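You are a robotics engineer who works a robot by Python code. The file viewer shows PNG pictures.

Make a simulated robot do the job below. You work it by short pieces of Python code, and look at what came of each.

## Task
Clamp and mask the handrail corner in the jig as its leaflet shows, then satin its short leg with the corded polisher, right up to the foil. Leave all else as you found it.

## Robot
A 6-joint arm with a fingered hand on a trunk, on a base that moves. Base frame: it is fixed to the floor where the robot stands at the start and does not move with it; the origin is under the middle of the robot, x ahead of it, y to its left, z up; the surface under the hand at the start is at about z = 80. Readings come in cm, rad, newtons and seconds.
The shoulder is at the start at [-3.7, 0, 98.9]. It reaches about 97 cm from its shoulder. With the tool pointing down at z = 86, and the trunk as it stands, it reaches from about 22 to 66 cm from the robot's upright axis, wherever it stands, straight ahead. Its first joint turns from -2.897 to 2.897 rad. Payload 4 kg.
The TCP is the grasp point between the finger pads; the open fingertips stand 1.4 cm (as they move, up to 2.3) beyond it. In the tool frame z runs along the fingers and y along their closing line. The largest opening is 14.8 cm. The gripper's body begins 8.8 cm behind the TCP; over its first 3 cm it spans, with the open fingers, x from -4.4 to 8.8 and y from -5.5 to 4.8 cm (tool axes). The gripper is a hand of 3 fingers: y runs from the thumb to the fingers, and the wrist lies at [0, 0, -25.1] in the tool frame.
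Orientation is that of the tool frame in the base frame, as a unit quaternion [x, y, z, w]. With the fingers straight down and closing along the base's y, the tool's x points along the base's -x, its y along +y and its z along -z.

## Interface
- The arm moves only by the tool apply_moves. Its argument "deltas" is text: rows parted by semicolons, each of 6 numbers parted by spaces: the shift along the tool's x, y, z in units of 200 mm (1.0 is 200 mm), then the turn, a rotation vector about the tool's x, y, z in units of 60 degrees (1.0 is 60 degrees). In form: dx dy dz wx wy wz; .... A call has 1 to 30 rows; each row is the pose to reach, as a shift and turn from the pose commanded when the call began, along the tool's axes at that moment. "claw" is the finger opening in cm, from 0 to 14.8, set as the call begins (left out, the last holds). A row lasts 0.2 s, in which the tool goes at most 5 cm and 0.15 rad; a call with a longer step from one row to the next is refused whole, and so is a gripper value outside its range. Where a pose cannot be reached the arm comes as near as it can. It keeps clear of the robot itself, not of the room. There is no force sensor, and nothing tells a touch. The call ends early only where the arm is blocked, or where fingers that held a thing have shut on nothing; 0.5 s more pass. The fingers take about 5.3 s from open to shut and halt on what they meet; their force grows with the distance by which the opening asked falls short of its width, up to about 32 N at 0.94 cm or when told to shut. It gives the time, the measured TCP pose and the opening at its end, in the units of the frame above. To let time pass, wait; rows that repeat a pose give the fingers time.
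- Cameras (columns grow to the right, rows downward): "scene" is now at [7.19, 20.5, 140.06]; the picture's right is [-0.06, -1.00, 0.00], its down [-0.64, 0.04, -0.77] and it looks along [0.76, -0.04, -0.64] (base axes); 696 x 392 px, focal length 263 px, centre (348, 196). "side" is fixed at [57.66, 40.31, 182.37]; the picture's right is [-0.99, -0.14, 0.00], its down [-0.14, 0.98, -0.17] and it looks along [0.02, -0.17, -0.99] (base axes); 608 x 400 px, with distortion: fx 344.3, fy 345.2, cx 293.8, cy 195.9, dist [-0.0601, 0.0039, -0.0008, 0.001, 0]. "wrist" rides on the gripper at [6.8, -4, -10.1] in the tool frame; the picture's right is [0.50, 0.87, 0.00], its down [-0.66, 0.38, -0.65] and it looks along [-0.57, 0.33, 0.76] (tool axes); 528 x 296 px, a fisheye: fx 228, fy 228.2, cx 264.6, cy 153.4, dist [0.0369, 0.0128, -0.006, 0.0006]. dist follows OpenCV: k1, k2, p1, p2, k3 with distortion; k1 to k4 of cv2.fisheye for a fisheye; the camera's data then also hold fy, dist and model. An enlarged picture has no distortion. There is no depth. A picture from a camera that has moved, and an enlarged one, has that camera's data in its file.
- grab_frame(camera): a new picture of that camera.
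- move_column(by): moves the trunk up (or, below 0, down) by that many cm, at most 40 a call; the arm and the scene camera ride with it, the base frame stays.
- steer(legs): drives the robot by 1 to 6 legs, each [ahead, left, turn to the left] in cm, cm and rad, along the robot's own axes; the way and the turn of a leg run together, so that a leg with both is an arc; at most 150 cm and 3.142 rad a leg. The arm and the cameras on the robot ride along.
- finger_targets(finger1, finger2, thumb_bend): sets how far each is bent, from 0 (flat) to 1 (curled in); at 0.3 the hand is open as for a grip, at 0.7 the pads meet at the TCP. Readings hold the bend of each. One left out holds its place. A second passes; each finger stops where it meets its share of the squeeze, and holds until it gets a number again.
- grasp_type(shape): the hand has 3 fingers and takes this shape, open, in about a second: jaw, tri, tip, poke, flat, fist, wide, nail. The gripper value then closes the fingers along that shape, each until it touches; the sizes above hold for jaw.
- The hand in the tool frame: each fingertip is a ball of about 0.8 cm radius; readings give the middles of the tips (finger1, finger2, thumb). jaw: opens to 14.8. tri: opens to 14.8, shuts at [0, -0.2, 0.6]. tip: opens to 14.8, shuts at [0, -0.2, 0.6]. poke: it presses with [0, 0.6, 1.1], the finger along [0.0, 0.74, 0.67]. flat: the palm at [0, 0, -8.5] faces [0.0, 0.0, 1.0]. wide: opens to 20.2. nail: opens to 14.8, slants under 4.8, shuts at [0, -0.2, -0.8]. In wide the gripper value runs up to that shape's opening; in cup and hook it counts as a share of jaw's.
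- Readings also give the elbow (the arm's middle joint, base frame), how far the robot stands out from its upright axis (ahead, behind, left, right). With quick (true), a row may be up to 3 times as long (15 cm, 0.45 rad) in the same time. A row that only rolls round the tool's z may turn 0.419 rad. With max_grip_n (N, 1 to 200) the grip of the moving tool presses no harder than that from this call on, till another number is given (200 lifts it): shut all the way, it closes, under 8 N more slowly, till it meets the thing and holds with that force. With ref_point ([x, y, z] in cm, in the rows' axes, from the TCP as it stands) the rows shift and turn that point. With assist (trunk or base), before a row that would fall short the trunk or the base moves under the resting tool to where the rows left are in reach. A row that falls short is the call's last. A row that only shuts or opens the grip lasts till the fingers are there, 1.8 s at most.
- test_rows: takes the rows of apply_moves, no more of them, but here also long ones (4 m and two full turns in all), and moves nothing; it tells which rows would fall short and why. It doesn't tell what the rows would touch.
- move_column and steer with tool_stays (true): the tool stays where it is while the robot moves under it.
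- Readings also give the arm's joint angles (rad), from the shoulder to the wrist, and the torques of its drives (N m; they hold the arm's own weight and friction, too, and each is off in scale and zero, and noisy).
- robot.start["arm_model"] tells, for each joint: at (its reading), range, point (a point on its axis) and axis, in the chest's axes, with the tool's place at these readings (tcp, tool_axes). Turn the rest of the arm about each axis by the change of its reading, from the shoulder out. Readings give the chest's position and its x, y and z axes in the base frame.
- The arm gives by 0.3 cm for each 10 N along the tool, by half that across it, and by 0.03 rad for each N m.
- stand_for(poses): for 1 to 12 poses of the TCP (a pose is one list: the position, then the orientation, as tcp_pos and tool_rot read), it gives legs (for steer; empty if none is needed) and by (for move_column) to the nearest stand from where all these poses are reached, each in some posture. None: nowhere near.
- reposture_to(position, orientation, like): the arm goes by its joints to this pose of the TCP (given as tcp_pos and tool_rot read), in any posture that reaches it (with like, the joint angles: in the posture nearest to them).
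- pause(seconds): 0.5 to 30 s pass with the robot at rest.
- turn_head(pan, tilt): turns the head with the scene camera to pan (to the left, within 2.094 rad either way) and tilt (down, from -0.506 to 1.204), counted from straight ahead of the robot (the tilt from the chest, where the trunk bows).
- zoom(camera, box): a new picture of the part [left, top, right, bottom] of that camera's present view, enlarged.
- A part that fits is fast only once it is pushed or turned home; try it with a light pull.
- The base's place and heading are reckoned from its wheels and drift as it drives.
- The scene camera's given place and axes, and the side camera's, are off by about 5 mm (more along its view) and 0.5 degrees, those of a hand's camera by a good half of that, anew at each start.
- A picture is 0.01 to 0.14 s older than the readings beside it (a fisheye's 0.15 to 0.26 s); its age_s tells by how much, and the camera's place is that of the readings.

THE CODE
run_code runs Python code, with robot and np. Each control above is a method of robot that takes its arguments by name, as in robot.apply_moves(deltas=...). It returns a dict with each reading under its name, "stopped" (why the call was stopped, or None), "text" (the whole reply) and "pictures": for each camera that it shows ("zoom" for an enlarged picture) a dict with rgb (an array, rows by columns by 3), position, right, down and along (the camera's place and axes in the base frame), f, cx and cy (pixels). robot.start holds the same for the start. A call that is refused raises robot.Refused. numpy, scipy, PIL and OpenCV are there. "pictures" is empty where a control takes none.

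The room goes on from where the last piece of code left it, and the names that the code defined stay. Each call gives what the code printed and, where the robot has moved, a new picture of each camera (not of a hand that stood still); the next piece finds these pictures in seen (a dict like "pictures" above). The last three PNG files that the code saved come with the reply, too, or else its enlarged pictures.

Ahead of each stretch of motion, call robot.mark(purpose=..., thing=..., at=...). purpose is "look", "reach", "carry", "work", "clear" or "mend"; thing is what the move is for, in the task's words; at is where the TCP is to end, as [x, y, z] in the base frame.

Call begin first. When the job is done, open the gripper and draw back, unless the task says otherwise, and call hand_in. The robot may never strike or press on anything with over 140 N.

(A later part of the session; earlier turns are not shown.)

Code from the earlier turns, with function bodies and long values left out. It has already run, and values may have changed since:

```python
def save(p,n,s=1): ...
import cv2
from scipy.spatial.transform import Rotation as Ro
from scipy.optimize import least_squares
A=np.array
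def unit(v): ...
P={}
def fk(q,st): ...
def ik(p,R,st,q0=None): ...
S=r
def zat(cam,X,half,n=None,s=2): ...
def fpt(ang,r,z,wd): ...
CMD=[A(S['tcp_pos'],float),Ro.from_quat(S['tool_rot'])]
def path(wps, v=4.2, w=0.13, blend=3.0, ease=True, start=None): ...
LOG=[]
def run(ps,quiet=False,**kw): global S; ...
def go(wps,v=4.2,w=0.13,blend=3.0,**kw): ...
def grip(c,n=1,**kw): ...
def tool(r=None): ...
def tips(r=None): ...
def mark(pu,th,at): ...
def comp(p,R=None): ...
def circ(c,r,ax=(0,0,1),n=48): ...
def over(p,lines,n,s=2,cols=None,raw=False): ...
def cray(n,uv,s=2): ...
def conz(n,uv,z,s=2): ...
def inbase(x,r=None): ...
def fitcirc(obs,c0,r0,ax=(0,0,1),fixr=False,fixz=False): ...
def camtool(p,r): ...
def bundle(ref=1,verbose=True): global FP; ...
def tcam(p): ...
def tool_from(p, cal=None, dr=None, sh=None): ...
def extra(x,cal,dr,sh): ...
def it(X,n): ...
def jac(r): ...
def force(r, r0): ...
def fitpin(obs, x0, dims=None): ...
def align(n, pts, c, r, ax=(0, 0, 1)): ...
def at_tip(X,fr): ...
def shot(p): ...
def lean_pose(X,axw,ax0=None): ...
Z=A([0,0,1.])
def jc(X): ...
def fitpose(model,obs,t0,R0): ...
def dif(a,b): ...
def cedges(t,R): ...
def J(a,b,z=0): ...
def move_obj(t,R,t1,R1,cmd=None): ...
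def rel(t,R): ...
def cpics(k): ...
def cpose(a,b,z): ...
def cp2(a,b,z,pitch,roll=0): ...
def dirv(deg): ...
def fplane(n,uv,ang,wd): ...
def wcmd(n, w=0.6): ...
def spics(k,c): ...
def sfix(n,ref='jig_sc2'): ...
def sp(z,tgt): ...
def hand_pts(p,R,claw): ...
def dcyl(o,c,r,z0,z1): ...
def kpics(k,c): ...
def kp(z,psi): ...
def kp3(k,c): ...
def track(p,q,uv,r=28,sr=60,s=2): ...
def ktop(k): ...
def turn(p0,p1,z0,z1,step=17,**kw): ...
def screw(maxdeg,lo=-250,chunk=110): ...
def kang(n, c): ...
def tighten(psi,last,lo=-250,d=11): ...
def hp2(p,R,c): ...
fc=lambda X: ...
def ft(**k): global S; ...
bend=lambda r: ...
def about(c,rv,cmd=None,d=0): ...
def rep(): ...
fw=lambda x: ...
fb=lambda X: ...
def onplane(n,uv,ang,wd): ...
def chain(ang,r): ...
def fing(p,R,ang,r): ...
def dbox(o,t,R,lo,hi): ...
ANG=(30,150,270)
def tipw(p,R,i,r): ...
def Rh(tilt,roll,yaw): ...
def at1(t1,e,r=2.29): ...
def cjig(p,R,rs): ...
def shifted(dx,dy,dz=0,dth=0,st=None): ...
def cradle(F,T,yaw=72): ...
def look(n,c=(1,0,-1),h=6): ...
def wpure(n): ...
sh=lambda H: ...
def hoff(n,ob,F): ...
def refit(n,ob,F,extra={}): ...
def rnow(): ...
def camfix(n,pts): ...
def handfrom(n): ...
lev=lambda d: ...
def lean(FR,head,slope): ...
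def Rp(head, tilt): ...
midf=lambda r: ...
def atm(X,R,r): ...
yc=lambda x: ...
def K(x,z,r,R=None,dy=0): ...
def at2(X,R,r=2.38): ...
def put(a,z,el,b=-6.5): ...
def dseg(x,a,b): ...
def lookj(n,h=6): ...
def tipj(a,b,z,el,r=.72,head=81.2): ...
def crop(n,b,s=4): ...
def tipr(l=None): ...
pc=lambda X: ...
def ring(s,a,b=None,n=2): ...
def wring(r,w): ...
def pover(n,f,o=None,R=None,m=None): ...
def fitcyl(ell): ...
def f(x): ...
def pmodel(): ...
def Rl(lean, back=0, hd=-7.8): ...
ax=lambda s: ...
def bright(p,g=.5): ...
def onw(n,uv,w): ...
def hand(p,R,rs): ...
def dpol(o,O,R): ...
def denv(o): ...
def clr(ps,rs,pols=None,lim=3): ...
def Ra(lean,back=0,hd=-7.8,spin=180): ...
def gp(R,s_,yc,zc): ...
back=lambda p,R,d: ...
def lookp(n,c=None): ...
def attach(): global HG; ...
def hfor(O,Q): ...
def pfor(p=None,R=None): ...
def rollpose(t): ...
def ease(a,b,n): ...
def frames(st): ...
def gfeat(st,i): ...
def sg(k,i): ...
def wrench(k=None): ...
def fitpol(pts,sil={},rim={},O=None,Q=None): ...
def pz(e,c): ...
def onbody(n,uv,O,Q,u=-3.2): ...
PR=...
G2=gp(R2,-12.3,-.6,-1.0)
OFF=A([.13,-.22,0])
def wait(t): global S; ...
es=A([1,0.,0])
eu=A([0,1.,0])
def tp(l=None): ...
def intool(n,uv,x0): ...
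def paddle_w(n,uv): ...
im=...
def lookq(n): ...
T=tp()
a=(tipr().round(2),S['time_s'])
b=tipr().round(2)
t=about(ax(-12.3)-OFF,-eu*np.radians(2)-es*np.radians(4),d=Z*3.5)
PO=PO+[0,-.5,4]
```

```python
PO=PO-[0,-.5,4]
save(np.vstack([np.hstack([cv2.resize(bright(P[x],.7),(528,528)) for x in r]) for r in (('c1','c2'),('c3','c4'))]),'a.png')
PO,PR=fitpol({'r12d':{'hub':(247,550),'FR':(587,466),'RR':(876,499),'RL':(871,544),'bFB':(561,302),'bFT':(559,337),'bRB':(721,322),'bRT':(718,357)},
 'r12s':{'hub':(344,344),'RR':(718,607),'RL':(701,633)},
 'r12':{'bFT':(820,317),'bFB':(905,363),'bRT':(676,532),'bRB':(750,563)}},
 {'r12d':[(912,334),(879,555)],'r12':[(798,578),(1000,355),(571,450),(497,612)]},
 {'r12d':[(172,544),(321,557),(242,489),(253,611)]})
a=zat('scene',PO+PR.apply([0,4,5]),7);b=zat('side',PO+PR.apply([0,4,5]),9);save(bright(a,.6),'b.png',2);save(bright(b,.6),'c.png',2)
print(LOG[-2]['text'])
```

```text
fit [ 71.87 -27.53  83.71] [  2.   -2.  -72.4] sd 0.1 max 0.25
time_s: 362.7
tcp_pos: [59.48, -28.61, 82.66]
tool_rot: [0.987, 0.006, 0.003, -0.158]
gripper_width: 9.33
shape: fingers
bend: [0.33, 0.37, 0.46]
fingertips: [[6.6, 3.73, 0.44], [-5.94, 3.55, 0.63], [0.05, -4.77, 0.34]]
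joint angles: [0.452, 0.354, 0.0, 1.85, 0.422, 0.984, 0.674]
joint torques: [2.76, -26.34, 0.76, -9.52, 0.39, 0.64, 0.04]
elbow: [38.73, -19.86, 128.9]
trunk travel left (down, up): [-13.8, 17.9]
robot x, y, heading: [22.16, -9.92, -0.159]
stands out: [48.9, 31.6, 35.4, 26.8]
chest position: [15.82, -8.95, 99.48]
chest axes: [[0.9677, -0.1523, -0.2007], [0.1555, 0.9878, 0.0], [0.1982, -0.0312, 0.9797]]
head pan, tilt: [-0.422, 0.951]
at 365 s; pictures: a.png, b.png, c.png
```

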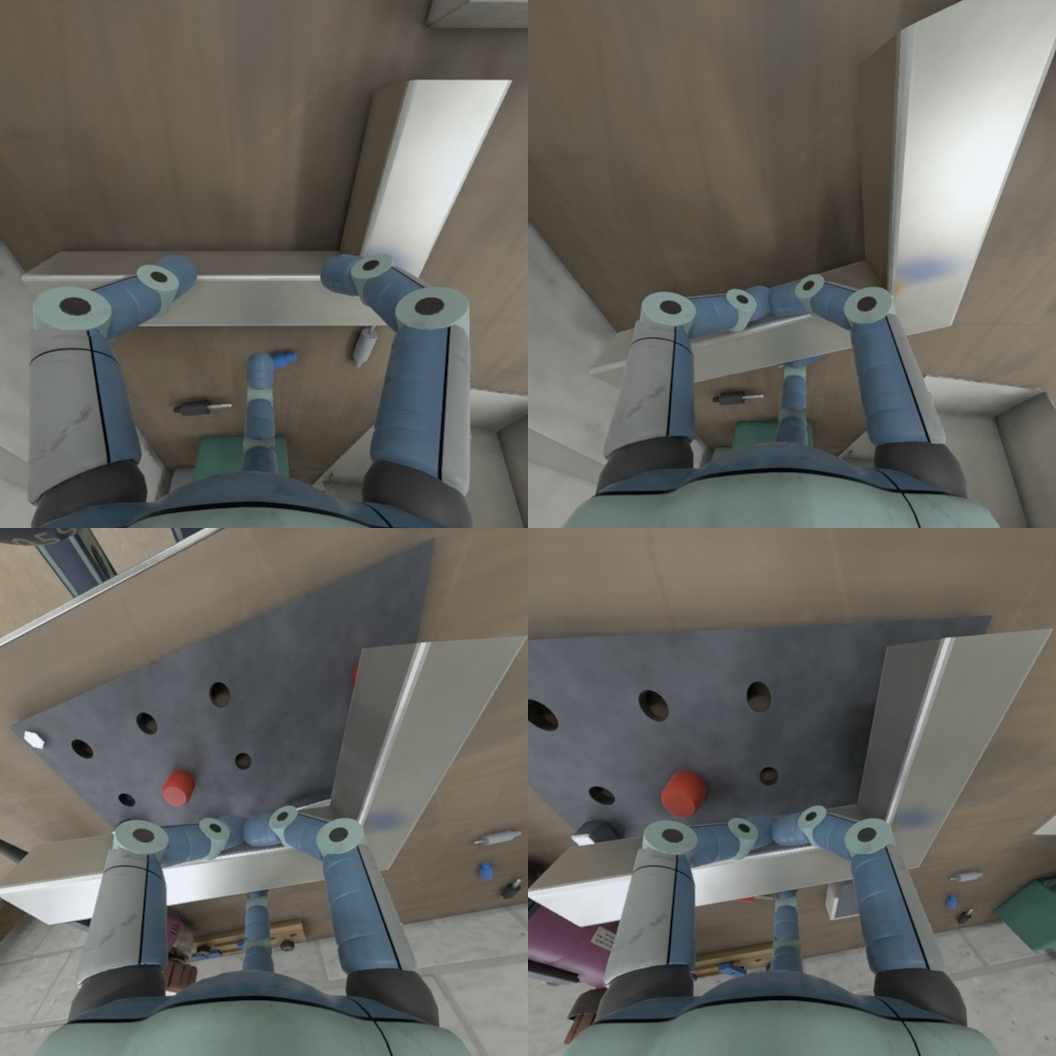

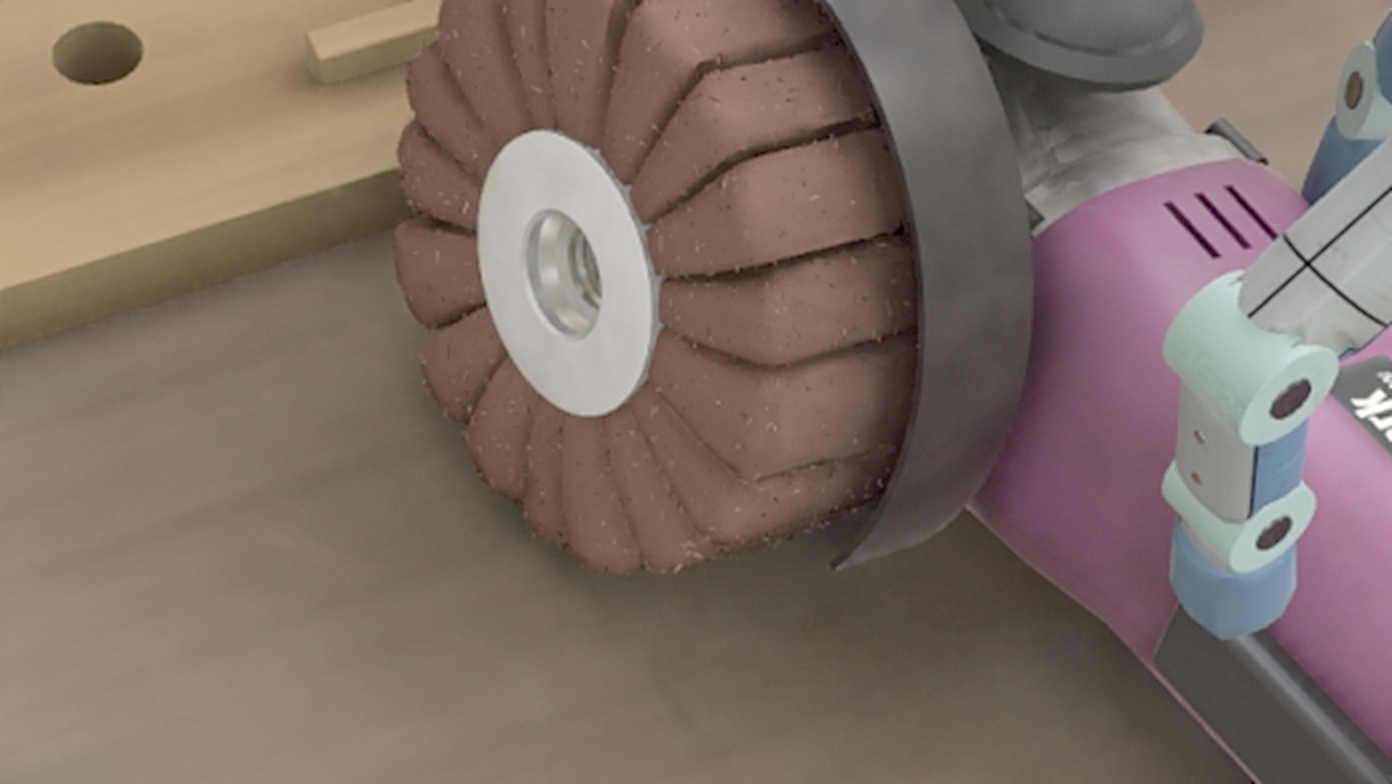

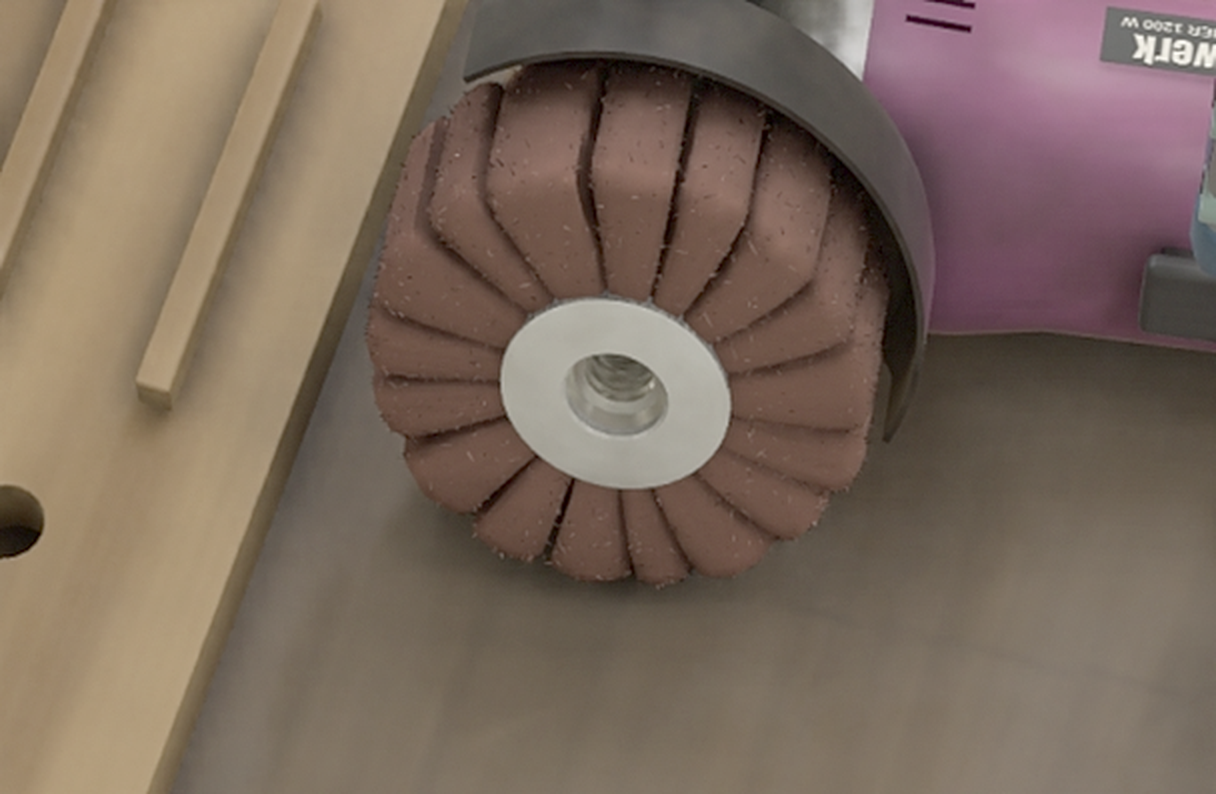

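```python
PO=PO-[0,0,.1];PR=Ro.from_euler('ZYX',[2,-1.3,-72.5],degrees=True)
OFF=A([.19,-.18,-.03])
R3=Ra(13,0,0.3)
def solveG(R,sT,wf,zt):
    def f(p):
        T=[tipw_(p,R,a,7.3) for a in ANG];return [pc(T[2])[0]-sT,(pc(T[0])[2]+pc(T[1])[2])/2-wf,(T[0][2]+T[1][2])/2-zt]
    return least_squares(f,G2).x
tipw_=lambda p,R,a,r:R.apply(fpt(a,r,.6,0))+p
G3=solveG(R3,-11.7,-4.55,80.98);print(G3,[pc(tipw_(G3,R3,a,r)).round(2) for a,r in zip(ANG,(7.3,7.3,4.6))]);clr([(G3,R3)],[7.3]*3)
mark('mend','corded polisher',G3)
ps=path([(G3-OFF+[0,-.65,2.6],R3),(G3-OFF,R3)],v=.5,w=.03,blend=1)
run(ps,claw=13,max_grip_n=200);print(tipr().round(2),wrench(),[pc(x).round(2).tolist() for x in tp()],tp()[:,2])
lookq('r13')
```

```text
[ 59.99 -28.55  82.39] [array([-5.75,  1.12, -4.77]), array([-18.39,   0.96,  -4.33]), array([-11.79,   1.69,   3.67])]
f1-body 0.01@0; f1-table 0.26@0; f2-body 0.04@0; f2-table 0.26@0; th-body 2.00@0; th-pad 1.36@0; th-table 2.72@0; cam-guard 2.84@0; cam-handle 2.03@0;
t 367.2 tcp [59.99, -28.57, 82.31] err [ 0.19 -0.2  -0.11] rot [-0.14 -0.15  0.03] w 13.02 stopped None
  bend [0.35, 0.35, 0.34] tips [[6.29, 3.74, 0.54], [-6.33, 3.71, 0.6], [0.01, -7.26, 0.62]] 
  q [0.405, 0.328, 0.0, 1.88, 0.349, 0.899, 0.77] tau [1.17, -23.52, 0.83, -7.58, 0.14, 0.3, -0.05] chest [15.8, -8.94, 99.48]
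[[ 7.32  0.09  0.54]
 [ 7.34 -0.05  0.6 ]
 [ 7.26  0.01  0.62]] [-0.36  0.64 -1.07 -0.09 -0.15  0.  ] [[-5.78, 1.1, -4.89], [-18.39, 1.03, -4.44], [-11.7, 2.01, 6.28]] [80.97 80.88 83.32]
at 367 s; pictures: scene, wrist, side, a.png, b.png, c.png
```

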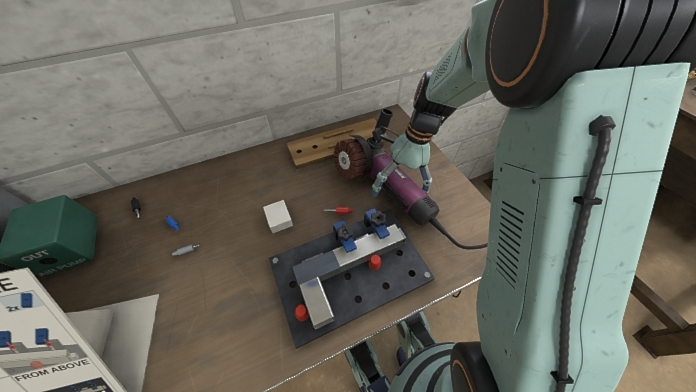

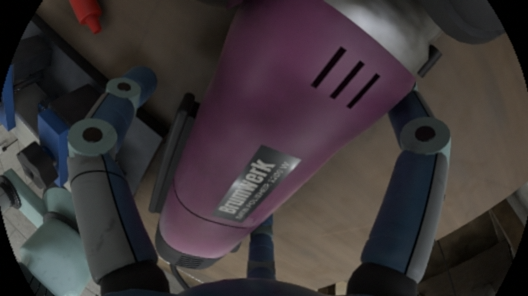

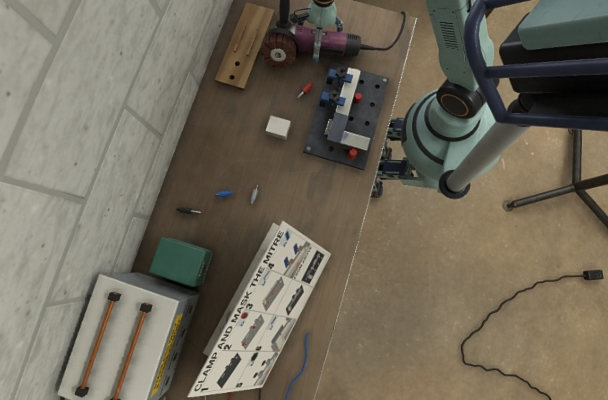

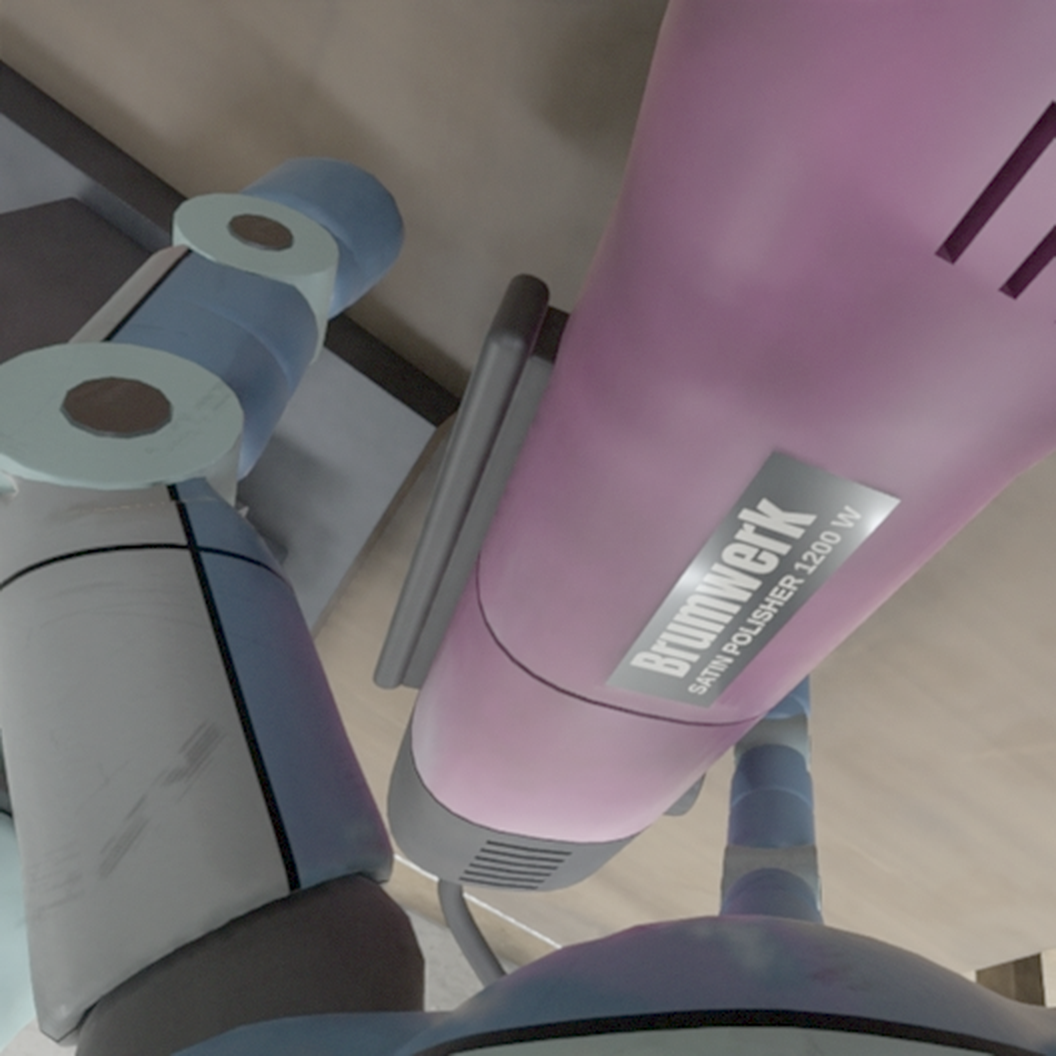

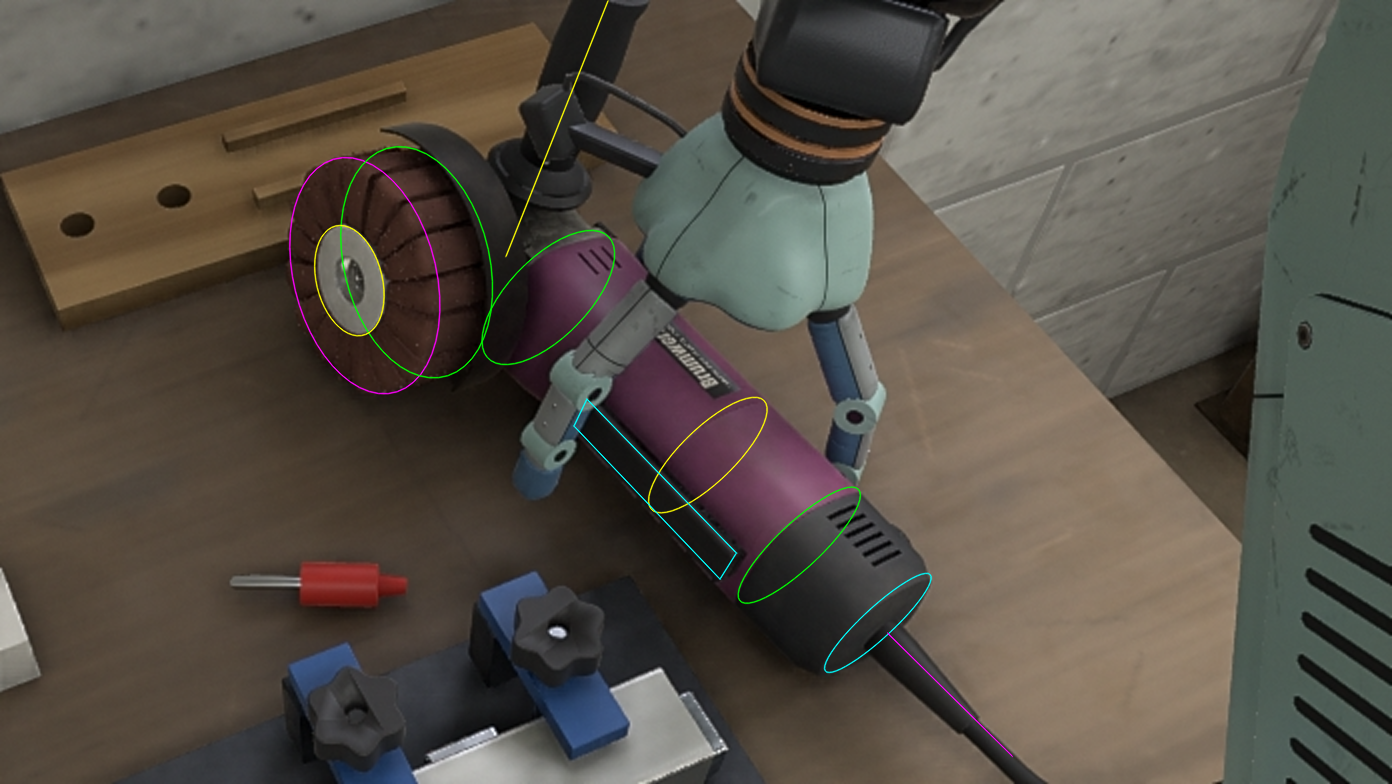

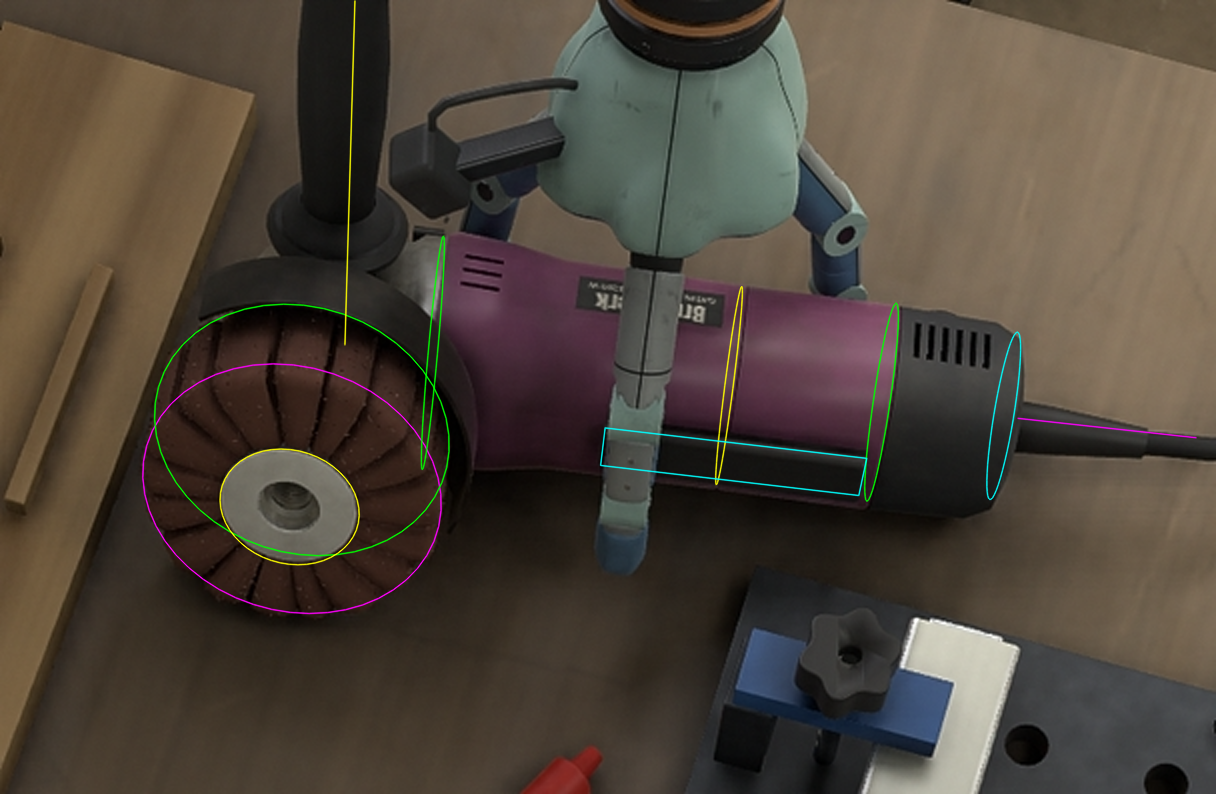

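```python
t1=about(ax(-11.7)-OFF,-eu*np.radians(2)+es*np.radians(2),d=Z*1.0)
t2=about(ax(-11.7)-OFF,-eu*np.radians(2)-es*np.radians(5),d=Z*4.5)
ps=path([t1,t2],v=1.1,w=.04,blend=.6);attach()
mark('carry','corded polisher',t2[0])
ft(finger1=bend(5.0),finger2=bend(4.8),thumb_bend=bend(2.8));b=tipr()
if b[2,2]>.2: run(ps);PO,PR=pfor()
print(b.round(2),tipr().round(2),[wrench(len(LOG)-k) for k in (2,1)])
lookq('r14')
```

```text
t 368.4 tcp [59.94, -28.35, 82.5] err [0.14 0.02 0.08] rot [-0.03  0.09 -0.06] w 7.07 stopped None
  bend [0.44, 0.45, 0.57] tips [[4.69, 3.11, 0.62], [-4.44, 3.35, 0.52], [0.0, -4.01, 0.91]] 
  q [0.401, 0.33, 0.0, 1.878, 0.346, 0.902, 0.773] tau [2.36, -25.35, 1.12, -10.32, 0.01, -0.08, -0.05] chest [15.8, -8.93, 99.48]
t 370.9 tcp [59.99, -28.64, 86.82] err [ 0.16 -0.18 -0.15] rot [0.03 0.09 0.17] w 7.0 stopped None
  bend [0.46, 0.47, 0.56] tips [[4.03, 3.49, 0.64], [-3.99, 3.26, 0.39], [0.0, -4.09, 0.8]] 
  q [0.384, 0.213, 0.0, 1.899, 0.269, 0.908, 0.85] tau [1.78, -38.43, 0.76, -19.29, 1.14, 0.24, -0.08] chest [15.96, -8.97, 99.43]
[[ 5.62  0.35  0.62]
 [ 5.52 -0.68  0.52]
 [ 4.01  0.    0.91]] [[ 5.24  1.01  0.64]
 [ 5.09 -0.83  0.39]
 [ 4.09  0.    0.8 ]] [array([ 2.19, -3.21,  3.35,  0.21,  0.32,  0.11]), array([ 2.  , -0.18, 35.11, -0.16, -0.15,  0.04])]
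at 374 s; pictures: scene, wrist, side, a.png, b.png, c.png
```

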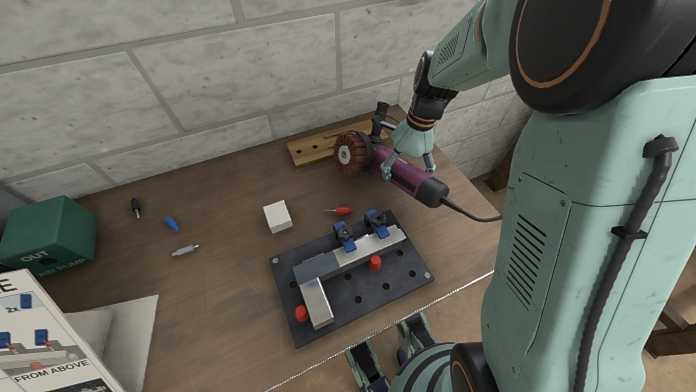

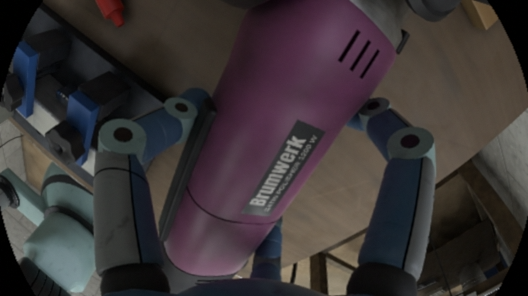

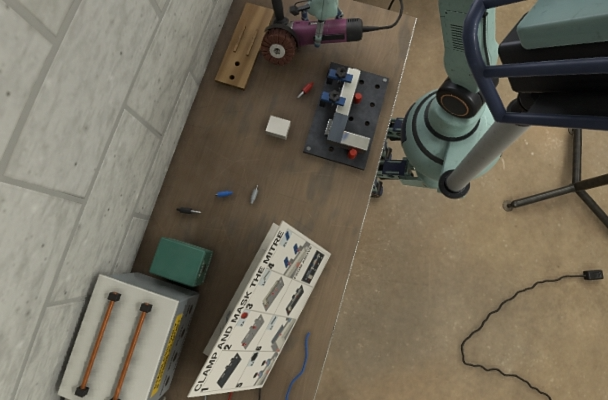

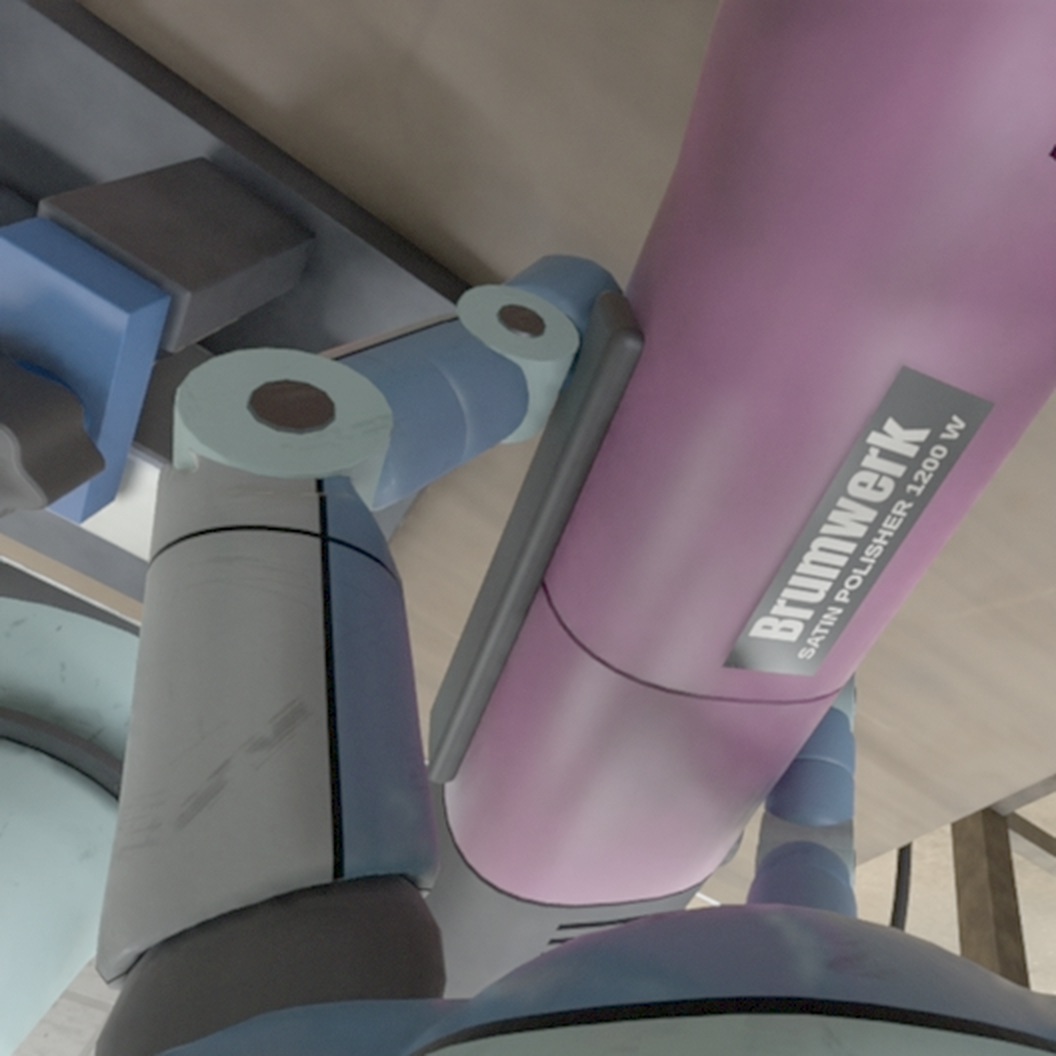

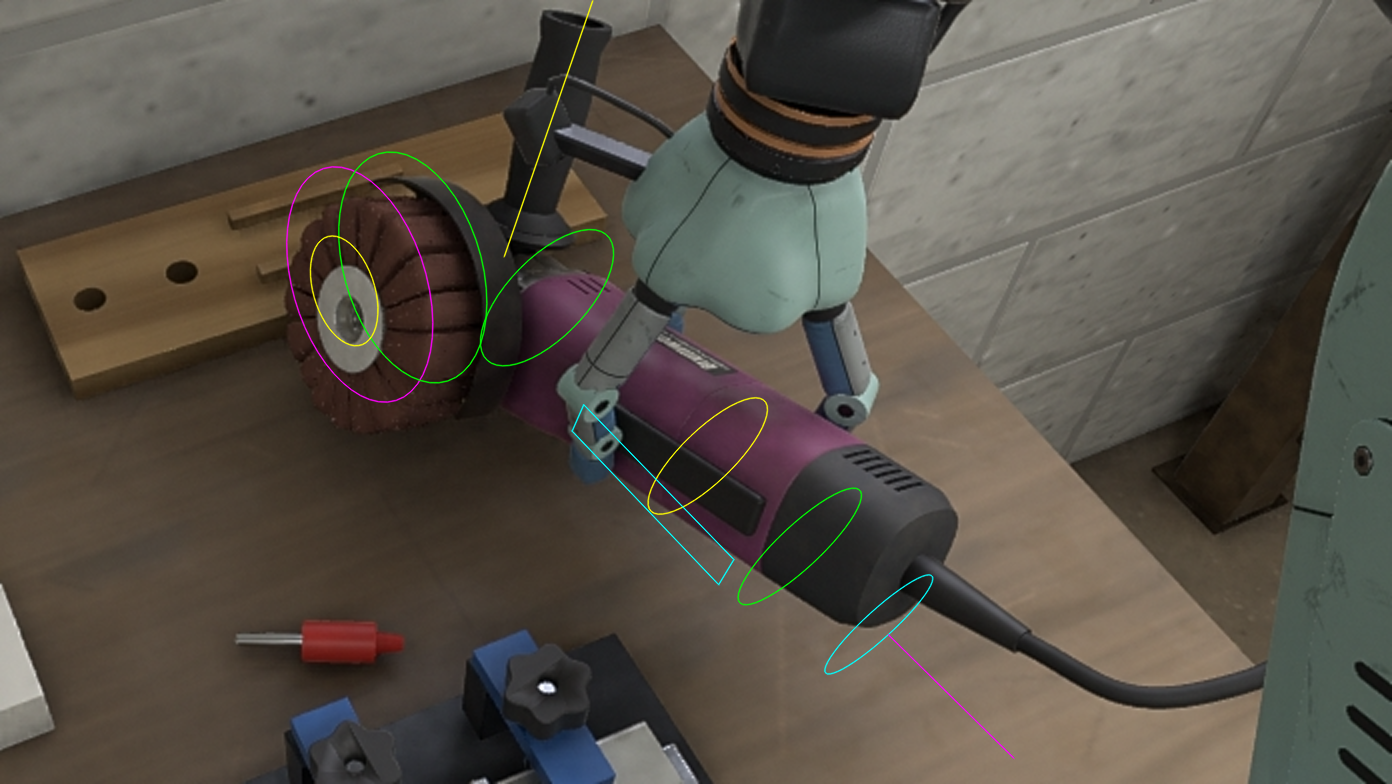

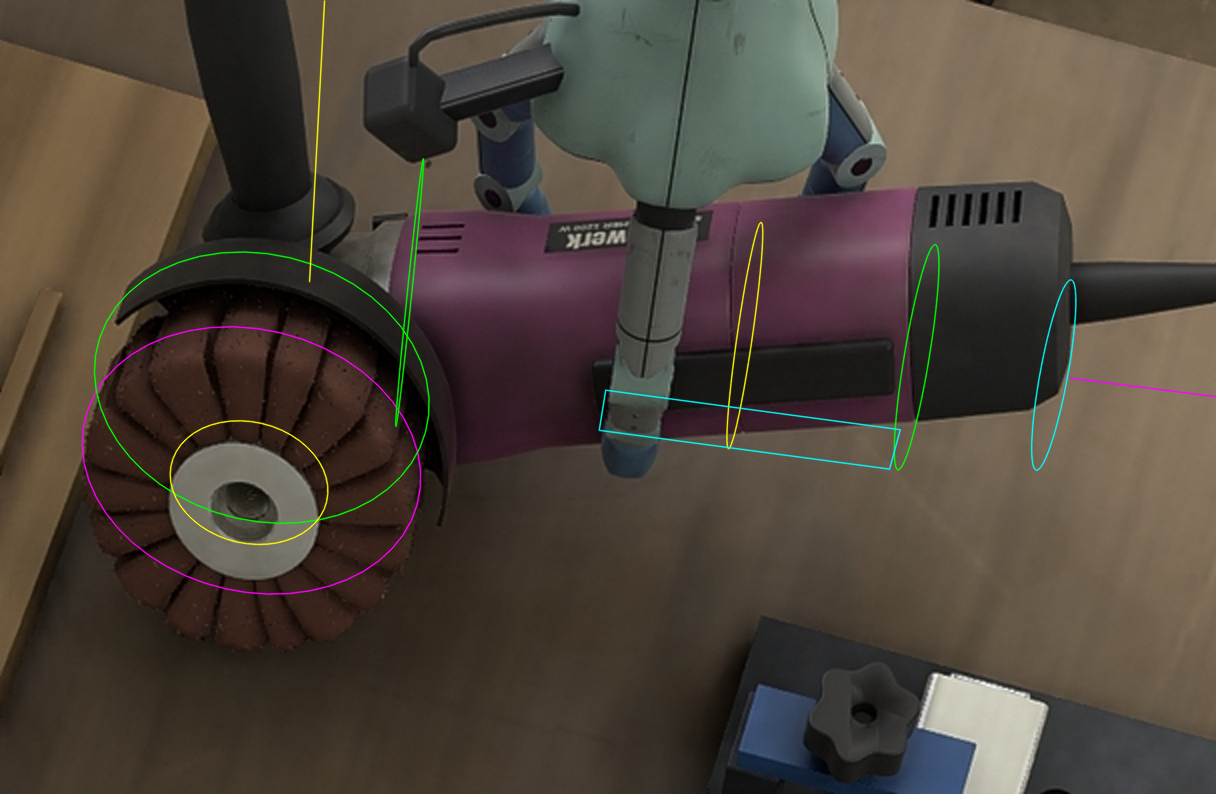

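```python
P['r15d']=zat('side',ax(-13)+[2,0,0],17)
P['r15']=zat('wrist',ax(-9)+PR.apply([0,0,-2]),6);wcmd('r15');save(bright(P['r15'],.55),'a.png',2)
save(np.vstack([P['r14d']['rgb'],P['r15d']['rgb'],np.clip(3*np.abs(P['r14d']['rgb'].astype(int)-P['r15d']['rgb']),0,255).astype(np.uint8)]),'b.png')
PO,PR=fitpol({'r14d':{'hub':(244,511),'FR':(594,362),'RR':(892,341),'RL':(893,395),'bFT':(545,253),'bRB':(713,212),'bRT':(708,238)},
 'r14s':{'hub':(351,319),'RR':(762,499),'RL':(752,536),'bRB':(735,372),'bRT':(708,376)},
 'r14':{'bFT':(903,366),'bFB':(994,403),'bRT':(723,665),'bRB':(815,675),'FR':(622,338),'RR':(433,780)}},
 {'r14d':[(918,187),(914,421),(738,203)],'r14':[(843,688),(1020,400)],'r14s':[(864,444),(765,570)]},
 {'r14d':[(169,503),(319,519),(238,442),(250,580)]})
print([ax(s_).round(2) for s_ in (0,-4.5,-24)],[pc(x).round(2).tolist() for x in tp()])
print('wheel low',[(PR.apply(wring(r,w))+PO)[:,2].min().round(2) for r,w in((5.25,4.4),(5.25,8.4))])
print((tool()[1].inv()*PR).as_matrix().round(2))
clr([tool()],rnow())
```

```text
fit [ 71.71 -27.09  84.68] [  6.   11.5 -63.6] sd 0.12 max 0.33
[array([ 71.71, -27.09,  84.68]), array([ 67.32, -27.55,  85.58]), array([ 48.32, -29.55,  89.48])] [[-8.16, -1.36, -3.85], [-15.97, 0.47, -3.69], [-11.57, 2.06, 3.25]]
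wheel low [np.float64(81.88), np.float64(83.63)]
[[ 0.97 -0.25  0.02]
 [-0.06 -0.3  -0.95]
 [ 0.24  0.92 -0.31]]
f1-body -1.01@0; f2-body -1.24@0; th-body -0.31@0; th-pad -0.73@0;
at 378 s; pictures: a.png, b.png
```

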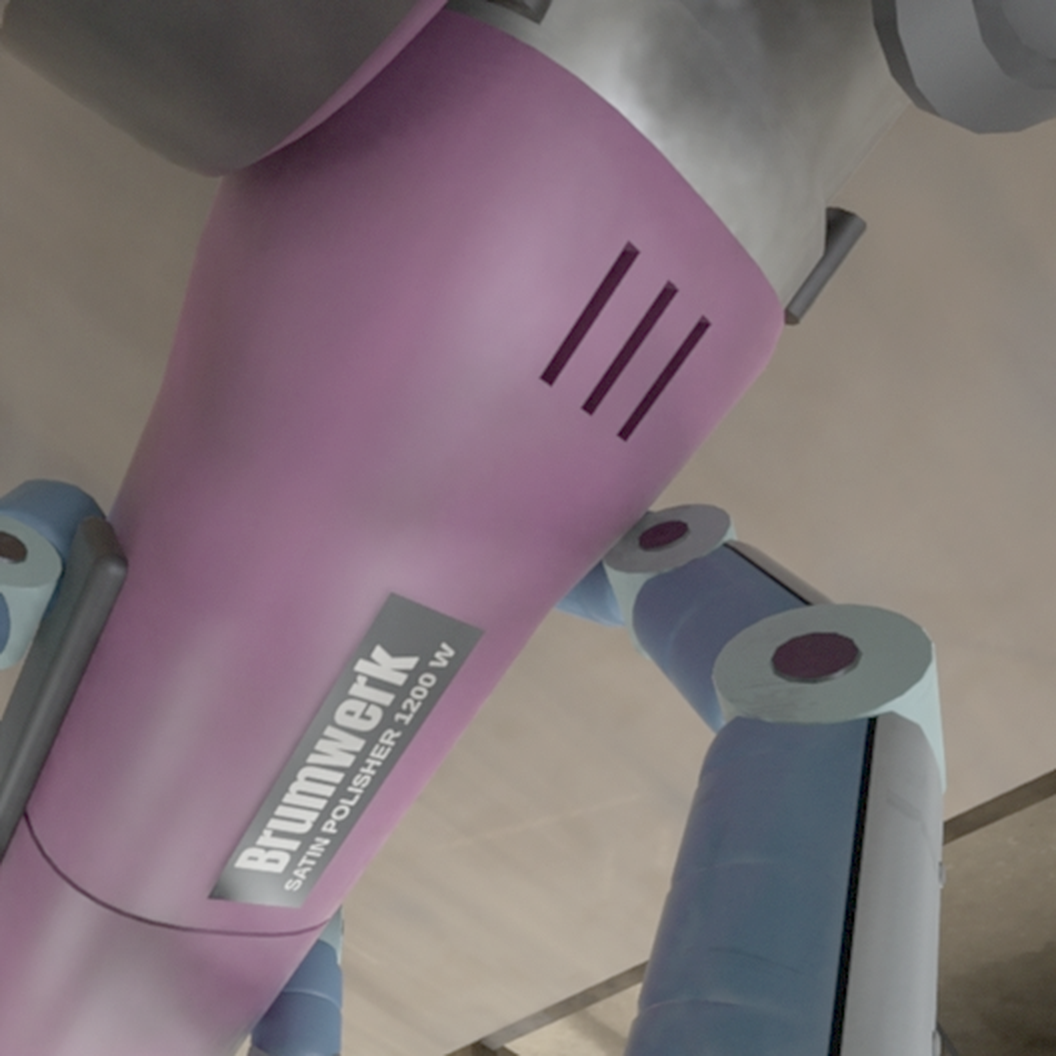

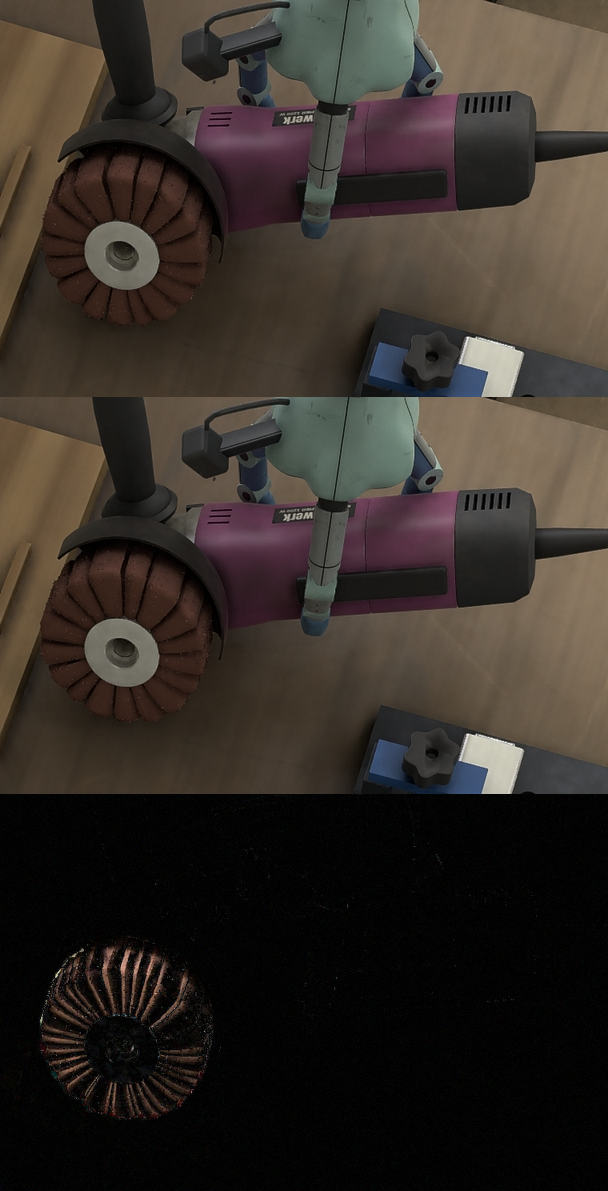

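```python
from scipy.optimize import linprog
attach();HG1=HG
def cap(con,g,mu,com,T=32,ext=None,W=33):
    # largest factor on the weight (or, with ext, on that wrench) that the friction cones carry; polisher frame
    cols=[];th_=[]
    for i,(x,n) in enumerate(con):
        n=unit(A(n,float));t1=A([1.,0,0]);t2=np.cross(n,t1)
        for a in np.arange(12)*np.pi/6:
            f=n+mu*(np.cos(a)*t1+np.sin(a)*t2);cols.append(np.r_[f,np.cross(x,f)]);th_.append(abs(f@CH))
    Wg=W*np.r_[g,np.cross(com,g)];v=Wg if ext is None else ext;b=np.zeros(6) if ext is None else -Wg
    r=linprog(np.r_[np.zeros(len(cols)),-1],A_eq=np.vstack([np.c_[A(cols).T,v],np.r_[th_,0]]),b_eq=np.r_[b,2*T]);return round(-r.fun,2) if r.status==0 else 0
now=[((-11.6,.9,3.4),(0,-.45,-.9)),((-8.2,-1.07,-3.03),(0,.33,.94)),((-16.4,-1,-3.05),(0,.31,.95))]
seat=[((-11.6,.8,3.5),(0,-.35,-.94)),((-7.4,0,-3.3),(0,0,1)),((-16,0,-3.2),(0,0,1))]
com=A([-10.4,-.3,1.1])
for nm,con in(('now',now),('seat',seat)):
    CH=unit(A(con[0][0])-(A(con[1][0])+A(con[2][0]))/2)
    print(nm,[cap(con,PR.inv().apply(-Z),mu,com) for mu in(.6,.7,.8,1)])
    for be in(0,30,50,65,90):
        g=A([np.sin(np.radians(be)),np.cos(np.radians(be)),0]);x=5.25*g+[0,0,6.5];t=A([g[1],-g[0],0])
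        print('  ',be,cap(con,g,.7,com),[cap(con,g,.7,com,ext=np.r_[f,np.cross(x,f)]) for f in(-g,-g+.4*t,-g-.4*t)])
ea_=J(1,0,0)-J(0,0,0);eb_=J(0,1,0)-J(0,0,0);HD=np.degrees(np.arctan2(-eb_[1],-eb_[0]))
def work(b,be,h=0,a=3.3):
    Q=Ro.from_euler('ZYX',[HD,be,-90],degrees=True);return J(a,b,4+5.25+h)-Q.apply([0,0,6.45]),Q
for dz in(0,15):
  for be in(45,55,65):
    for b in(-5,4):
        O,Q=work(b,be);p,R=hfor(O,Q);st=shifted(0,0,dz);q,e=ik(p,R,st,[-.3,.3,0,1.7,0,1.6,1.9]);pts_=fk(q,st)[2]
        X=A([O+Q.apply([s_,0,0]) for s_ in(-25,-32,-38)])
        d=lambda a,b:[round(float(np.linalg.norm(x-a-np.clip((x-a)@(b-a)/((b-a)@(b-a)),0,1)*(b-a))),0) for x in X]
        print(dz,be,b,q.round(2),e,'upper',d(pts_[1],pts_[3]),'fore',d(pts_[3],pts_[5]),'wrist',pts_[5].round(0))
```

```text
now [1.13, 1.41, 1.63, 2.0]
   0 1.16 [6.81, 5.9, 8.05]
   30 1.03 [10.36, 7.24, 17.34]
   50 1.12 [14.53, 7.81, 36.8]
   65 1.28 [19.39, 8.7, 36.4]
   90 1.26 [40.21, 12.86, 11.21]
seat [1.36, 1.51, 1.66, 1.96]
   0 1.73 [11.14, 9.48, 13.5]
   30 1.39 [14.47, 10.26, 23.83]
   50 1.39 [17.64, 10.85, 36.56]
   65 1.37 [21.64, 11.32, 27.02]
   90 1.19 [39.56, 12.52, 9.31]
0 45 -5 [-0.61 -0.11  0.    2.12 -0.08  1.58  2.13] 0.0 upper [14.0, 12.0, 11.0] fore [21.0, 20.0, 20.0] wrist [ 53.   4. 119.]
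0 45 4 [-0.81 -0.28  0.    2.32  0.    1.55  2.31] 0.0 upper [12.0, 14.0, 16.0] fore [22.0, 22.0, 23.0] wrist [ 44.   5. 119.]
0 55 -5 [-0.53  0.    0.    2.   -0.04  1.72  2.01] 0.0 upper [14.0, 11.0, 10.0] fore [19.0, 16.0, 15.0] wrist [ 58.   3. 118.]
0 55 4 [-0.68 -0.17  0.    2.23  0.05  1.66  2.15] 0.0 upper [12.0, 12.0, 13.0] fore [20.0, 19.0, 19.0] wrist [ 49.   5. 118.]
0 65 -5 [-0.47  0.12  0.    1.88 -0.01  1.87  1.91] 0.0 upper [14.0, 10.0, 8.0] fore [16.0, 12.0, 10.0] wrist [ 62.   3. 117.]
0 65 4 [-0.59 -0.06  0.    2.14  0.07  1.78  2.02] 0.0 upper [12.0, 11.0, 11.0] fore [18.0, 15.0, 14.0] wrist [ 54.   4. 117.]
15 45 -5 [-0.56  0.17  0.    2.28 -0.11  1.12  2.13] 0.0 upper [16.0, 12.0, 10.0] fore [25.0, 26.0, 28.0] wrist [ 53.   4. 119.]
15 45 4 [-0.73  0.06  0.    2.51 -0.03  1.01  2.26] 0.0 upper [13.0, 12.0, 14.0] fore [25.0, 27.0, 29.0] wrist [ 44.   5. 119.]
15 55 -5 [-0.49  0.27  0.    2.14 -0.06  1.31  2.  ] 0.0 upper [17.0, 12.0, 9.0] fore [24.0, 24.0, 24.0] wrist [ 58.   3. 118.]
15 55 4 [-0.62  0.15  0.    2.39  0.01  1.18  2.09] 0.0 upper [12.0, 11.0, 11.0] fore [25.0, 25.0, 27.0] wrist [ 49.   5. 118.]
15 65 -5 [-0.44  0.38  0.    2.   -0.03  1.49  1.89] 0.0 upper [17.0, 12.0, 8.0] fore [22.0, 20.0, 19.0] wrist [ 62.   3. 117.]
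15 65 4 [-0.54  0.26  0.    2.27  0.04  1.34  1.96] 0.0 upper [13.0, 10.0, 9.0] fore [23.0, 23.0, 23.0] wrist [ 54.   4. 117.]
at 378 s; pictures: none, as the robot has not moved
```

```python
p,R=tool();HG=(PR.inv().apply(p-PO),PR.inv()*R)
O,Q=pz([-1,-1,-58],[67,-29.1,83.6]);tB=hfor(O,Q);tA=(tB[0]+[0,0,1.5],tB[1])
print([(O+Q.apply(pc(x))).round(2) for x in tp()])
mark('mend','corded polisher',tB[0])
go([tA,tB],v=.6,w=.04,blend=.8);print(tipr().round(2),wrench())
run([(tB[0]-eu*d,tB[1]) for d in(.15,.35,.5)],max_grip_n=5);print(tipr().round(2),wrench())
wait(2);print(tipr().round(2),wrench())
PO,PR=O,Q;lookq('r16')
```

```text
[array([ 63.29, -33.02,  82.65]), array([ 55.52, -31.78,  81.04]), array([ 60.  , -25.13,  83.45])]
t 380.7 tcp [59.47, -29.34, 83.21] err [ 0.16 -0.26  0.01] rot [ 0.35 -0.49  0.15] w 6.96 stopped None
  bend [0.46, 0.47, 0.56] tips [[3.85, 3.62, 0.58], [-4.1, 3.31, 0.5], [-0.01, -3.84, 0.83]] 
  q [0.515, 0.23, 0.0, 2.075, 0.724, 0.717, 0.447] tau [2.77, -31.51, 0.67, -14.64, 1.64, 0.4, -0.09] chest [15.91, -8.94, 99.43]
[[ 5.14  1.21  0.58]
 [ 5.21 -0.82  0.5 ]
 [ 3.84 -0.01  0.83]] [ 0.87 -1.66 22.87 -0.05 -0.3  -0.03]
t 382.1 tcp [59.48, -29.62, 83.5] err [ 0.17 -0.04  0.3 ] rot [ 0.26 -1.68  0.35] w 7.45 stopped None
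  bend [0.46, 0.47, 0.54] tips [[3.98, 3.74, 0.61], [-4.01, 3.27, 0.51], [0.07, -4.26, 0.84]] 
  q [0.531, 0.227, 0.0, 2.079, 0.754, 0.719, 0.403] tau [3.18, -26.0, 0.79, -12.08, 1.04, 0.01, 0.12] chest [15.81, -8.91, 99.49]
[[ 5.32  1.25  0.61]
 [ 5.11 -0.83  0.51]
 [ 4.26  0.07  0.84]] [ 1.2  -3.33 11.66  0.22  0.08 -0.08]
[[ 5.32  1.25  0.61]
 [ 5.11 -0.83  0.51]
 [ 4.26  0.07  0.84]] [ 0.17 -0.93 12.5  -0.06  0.1  -0.14]
at 388 s; pictures: scene, wrist, side, a.png, b.png, c.png
```

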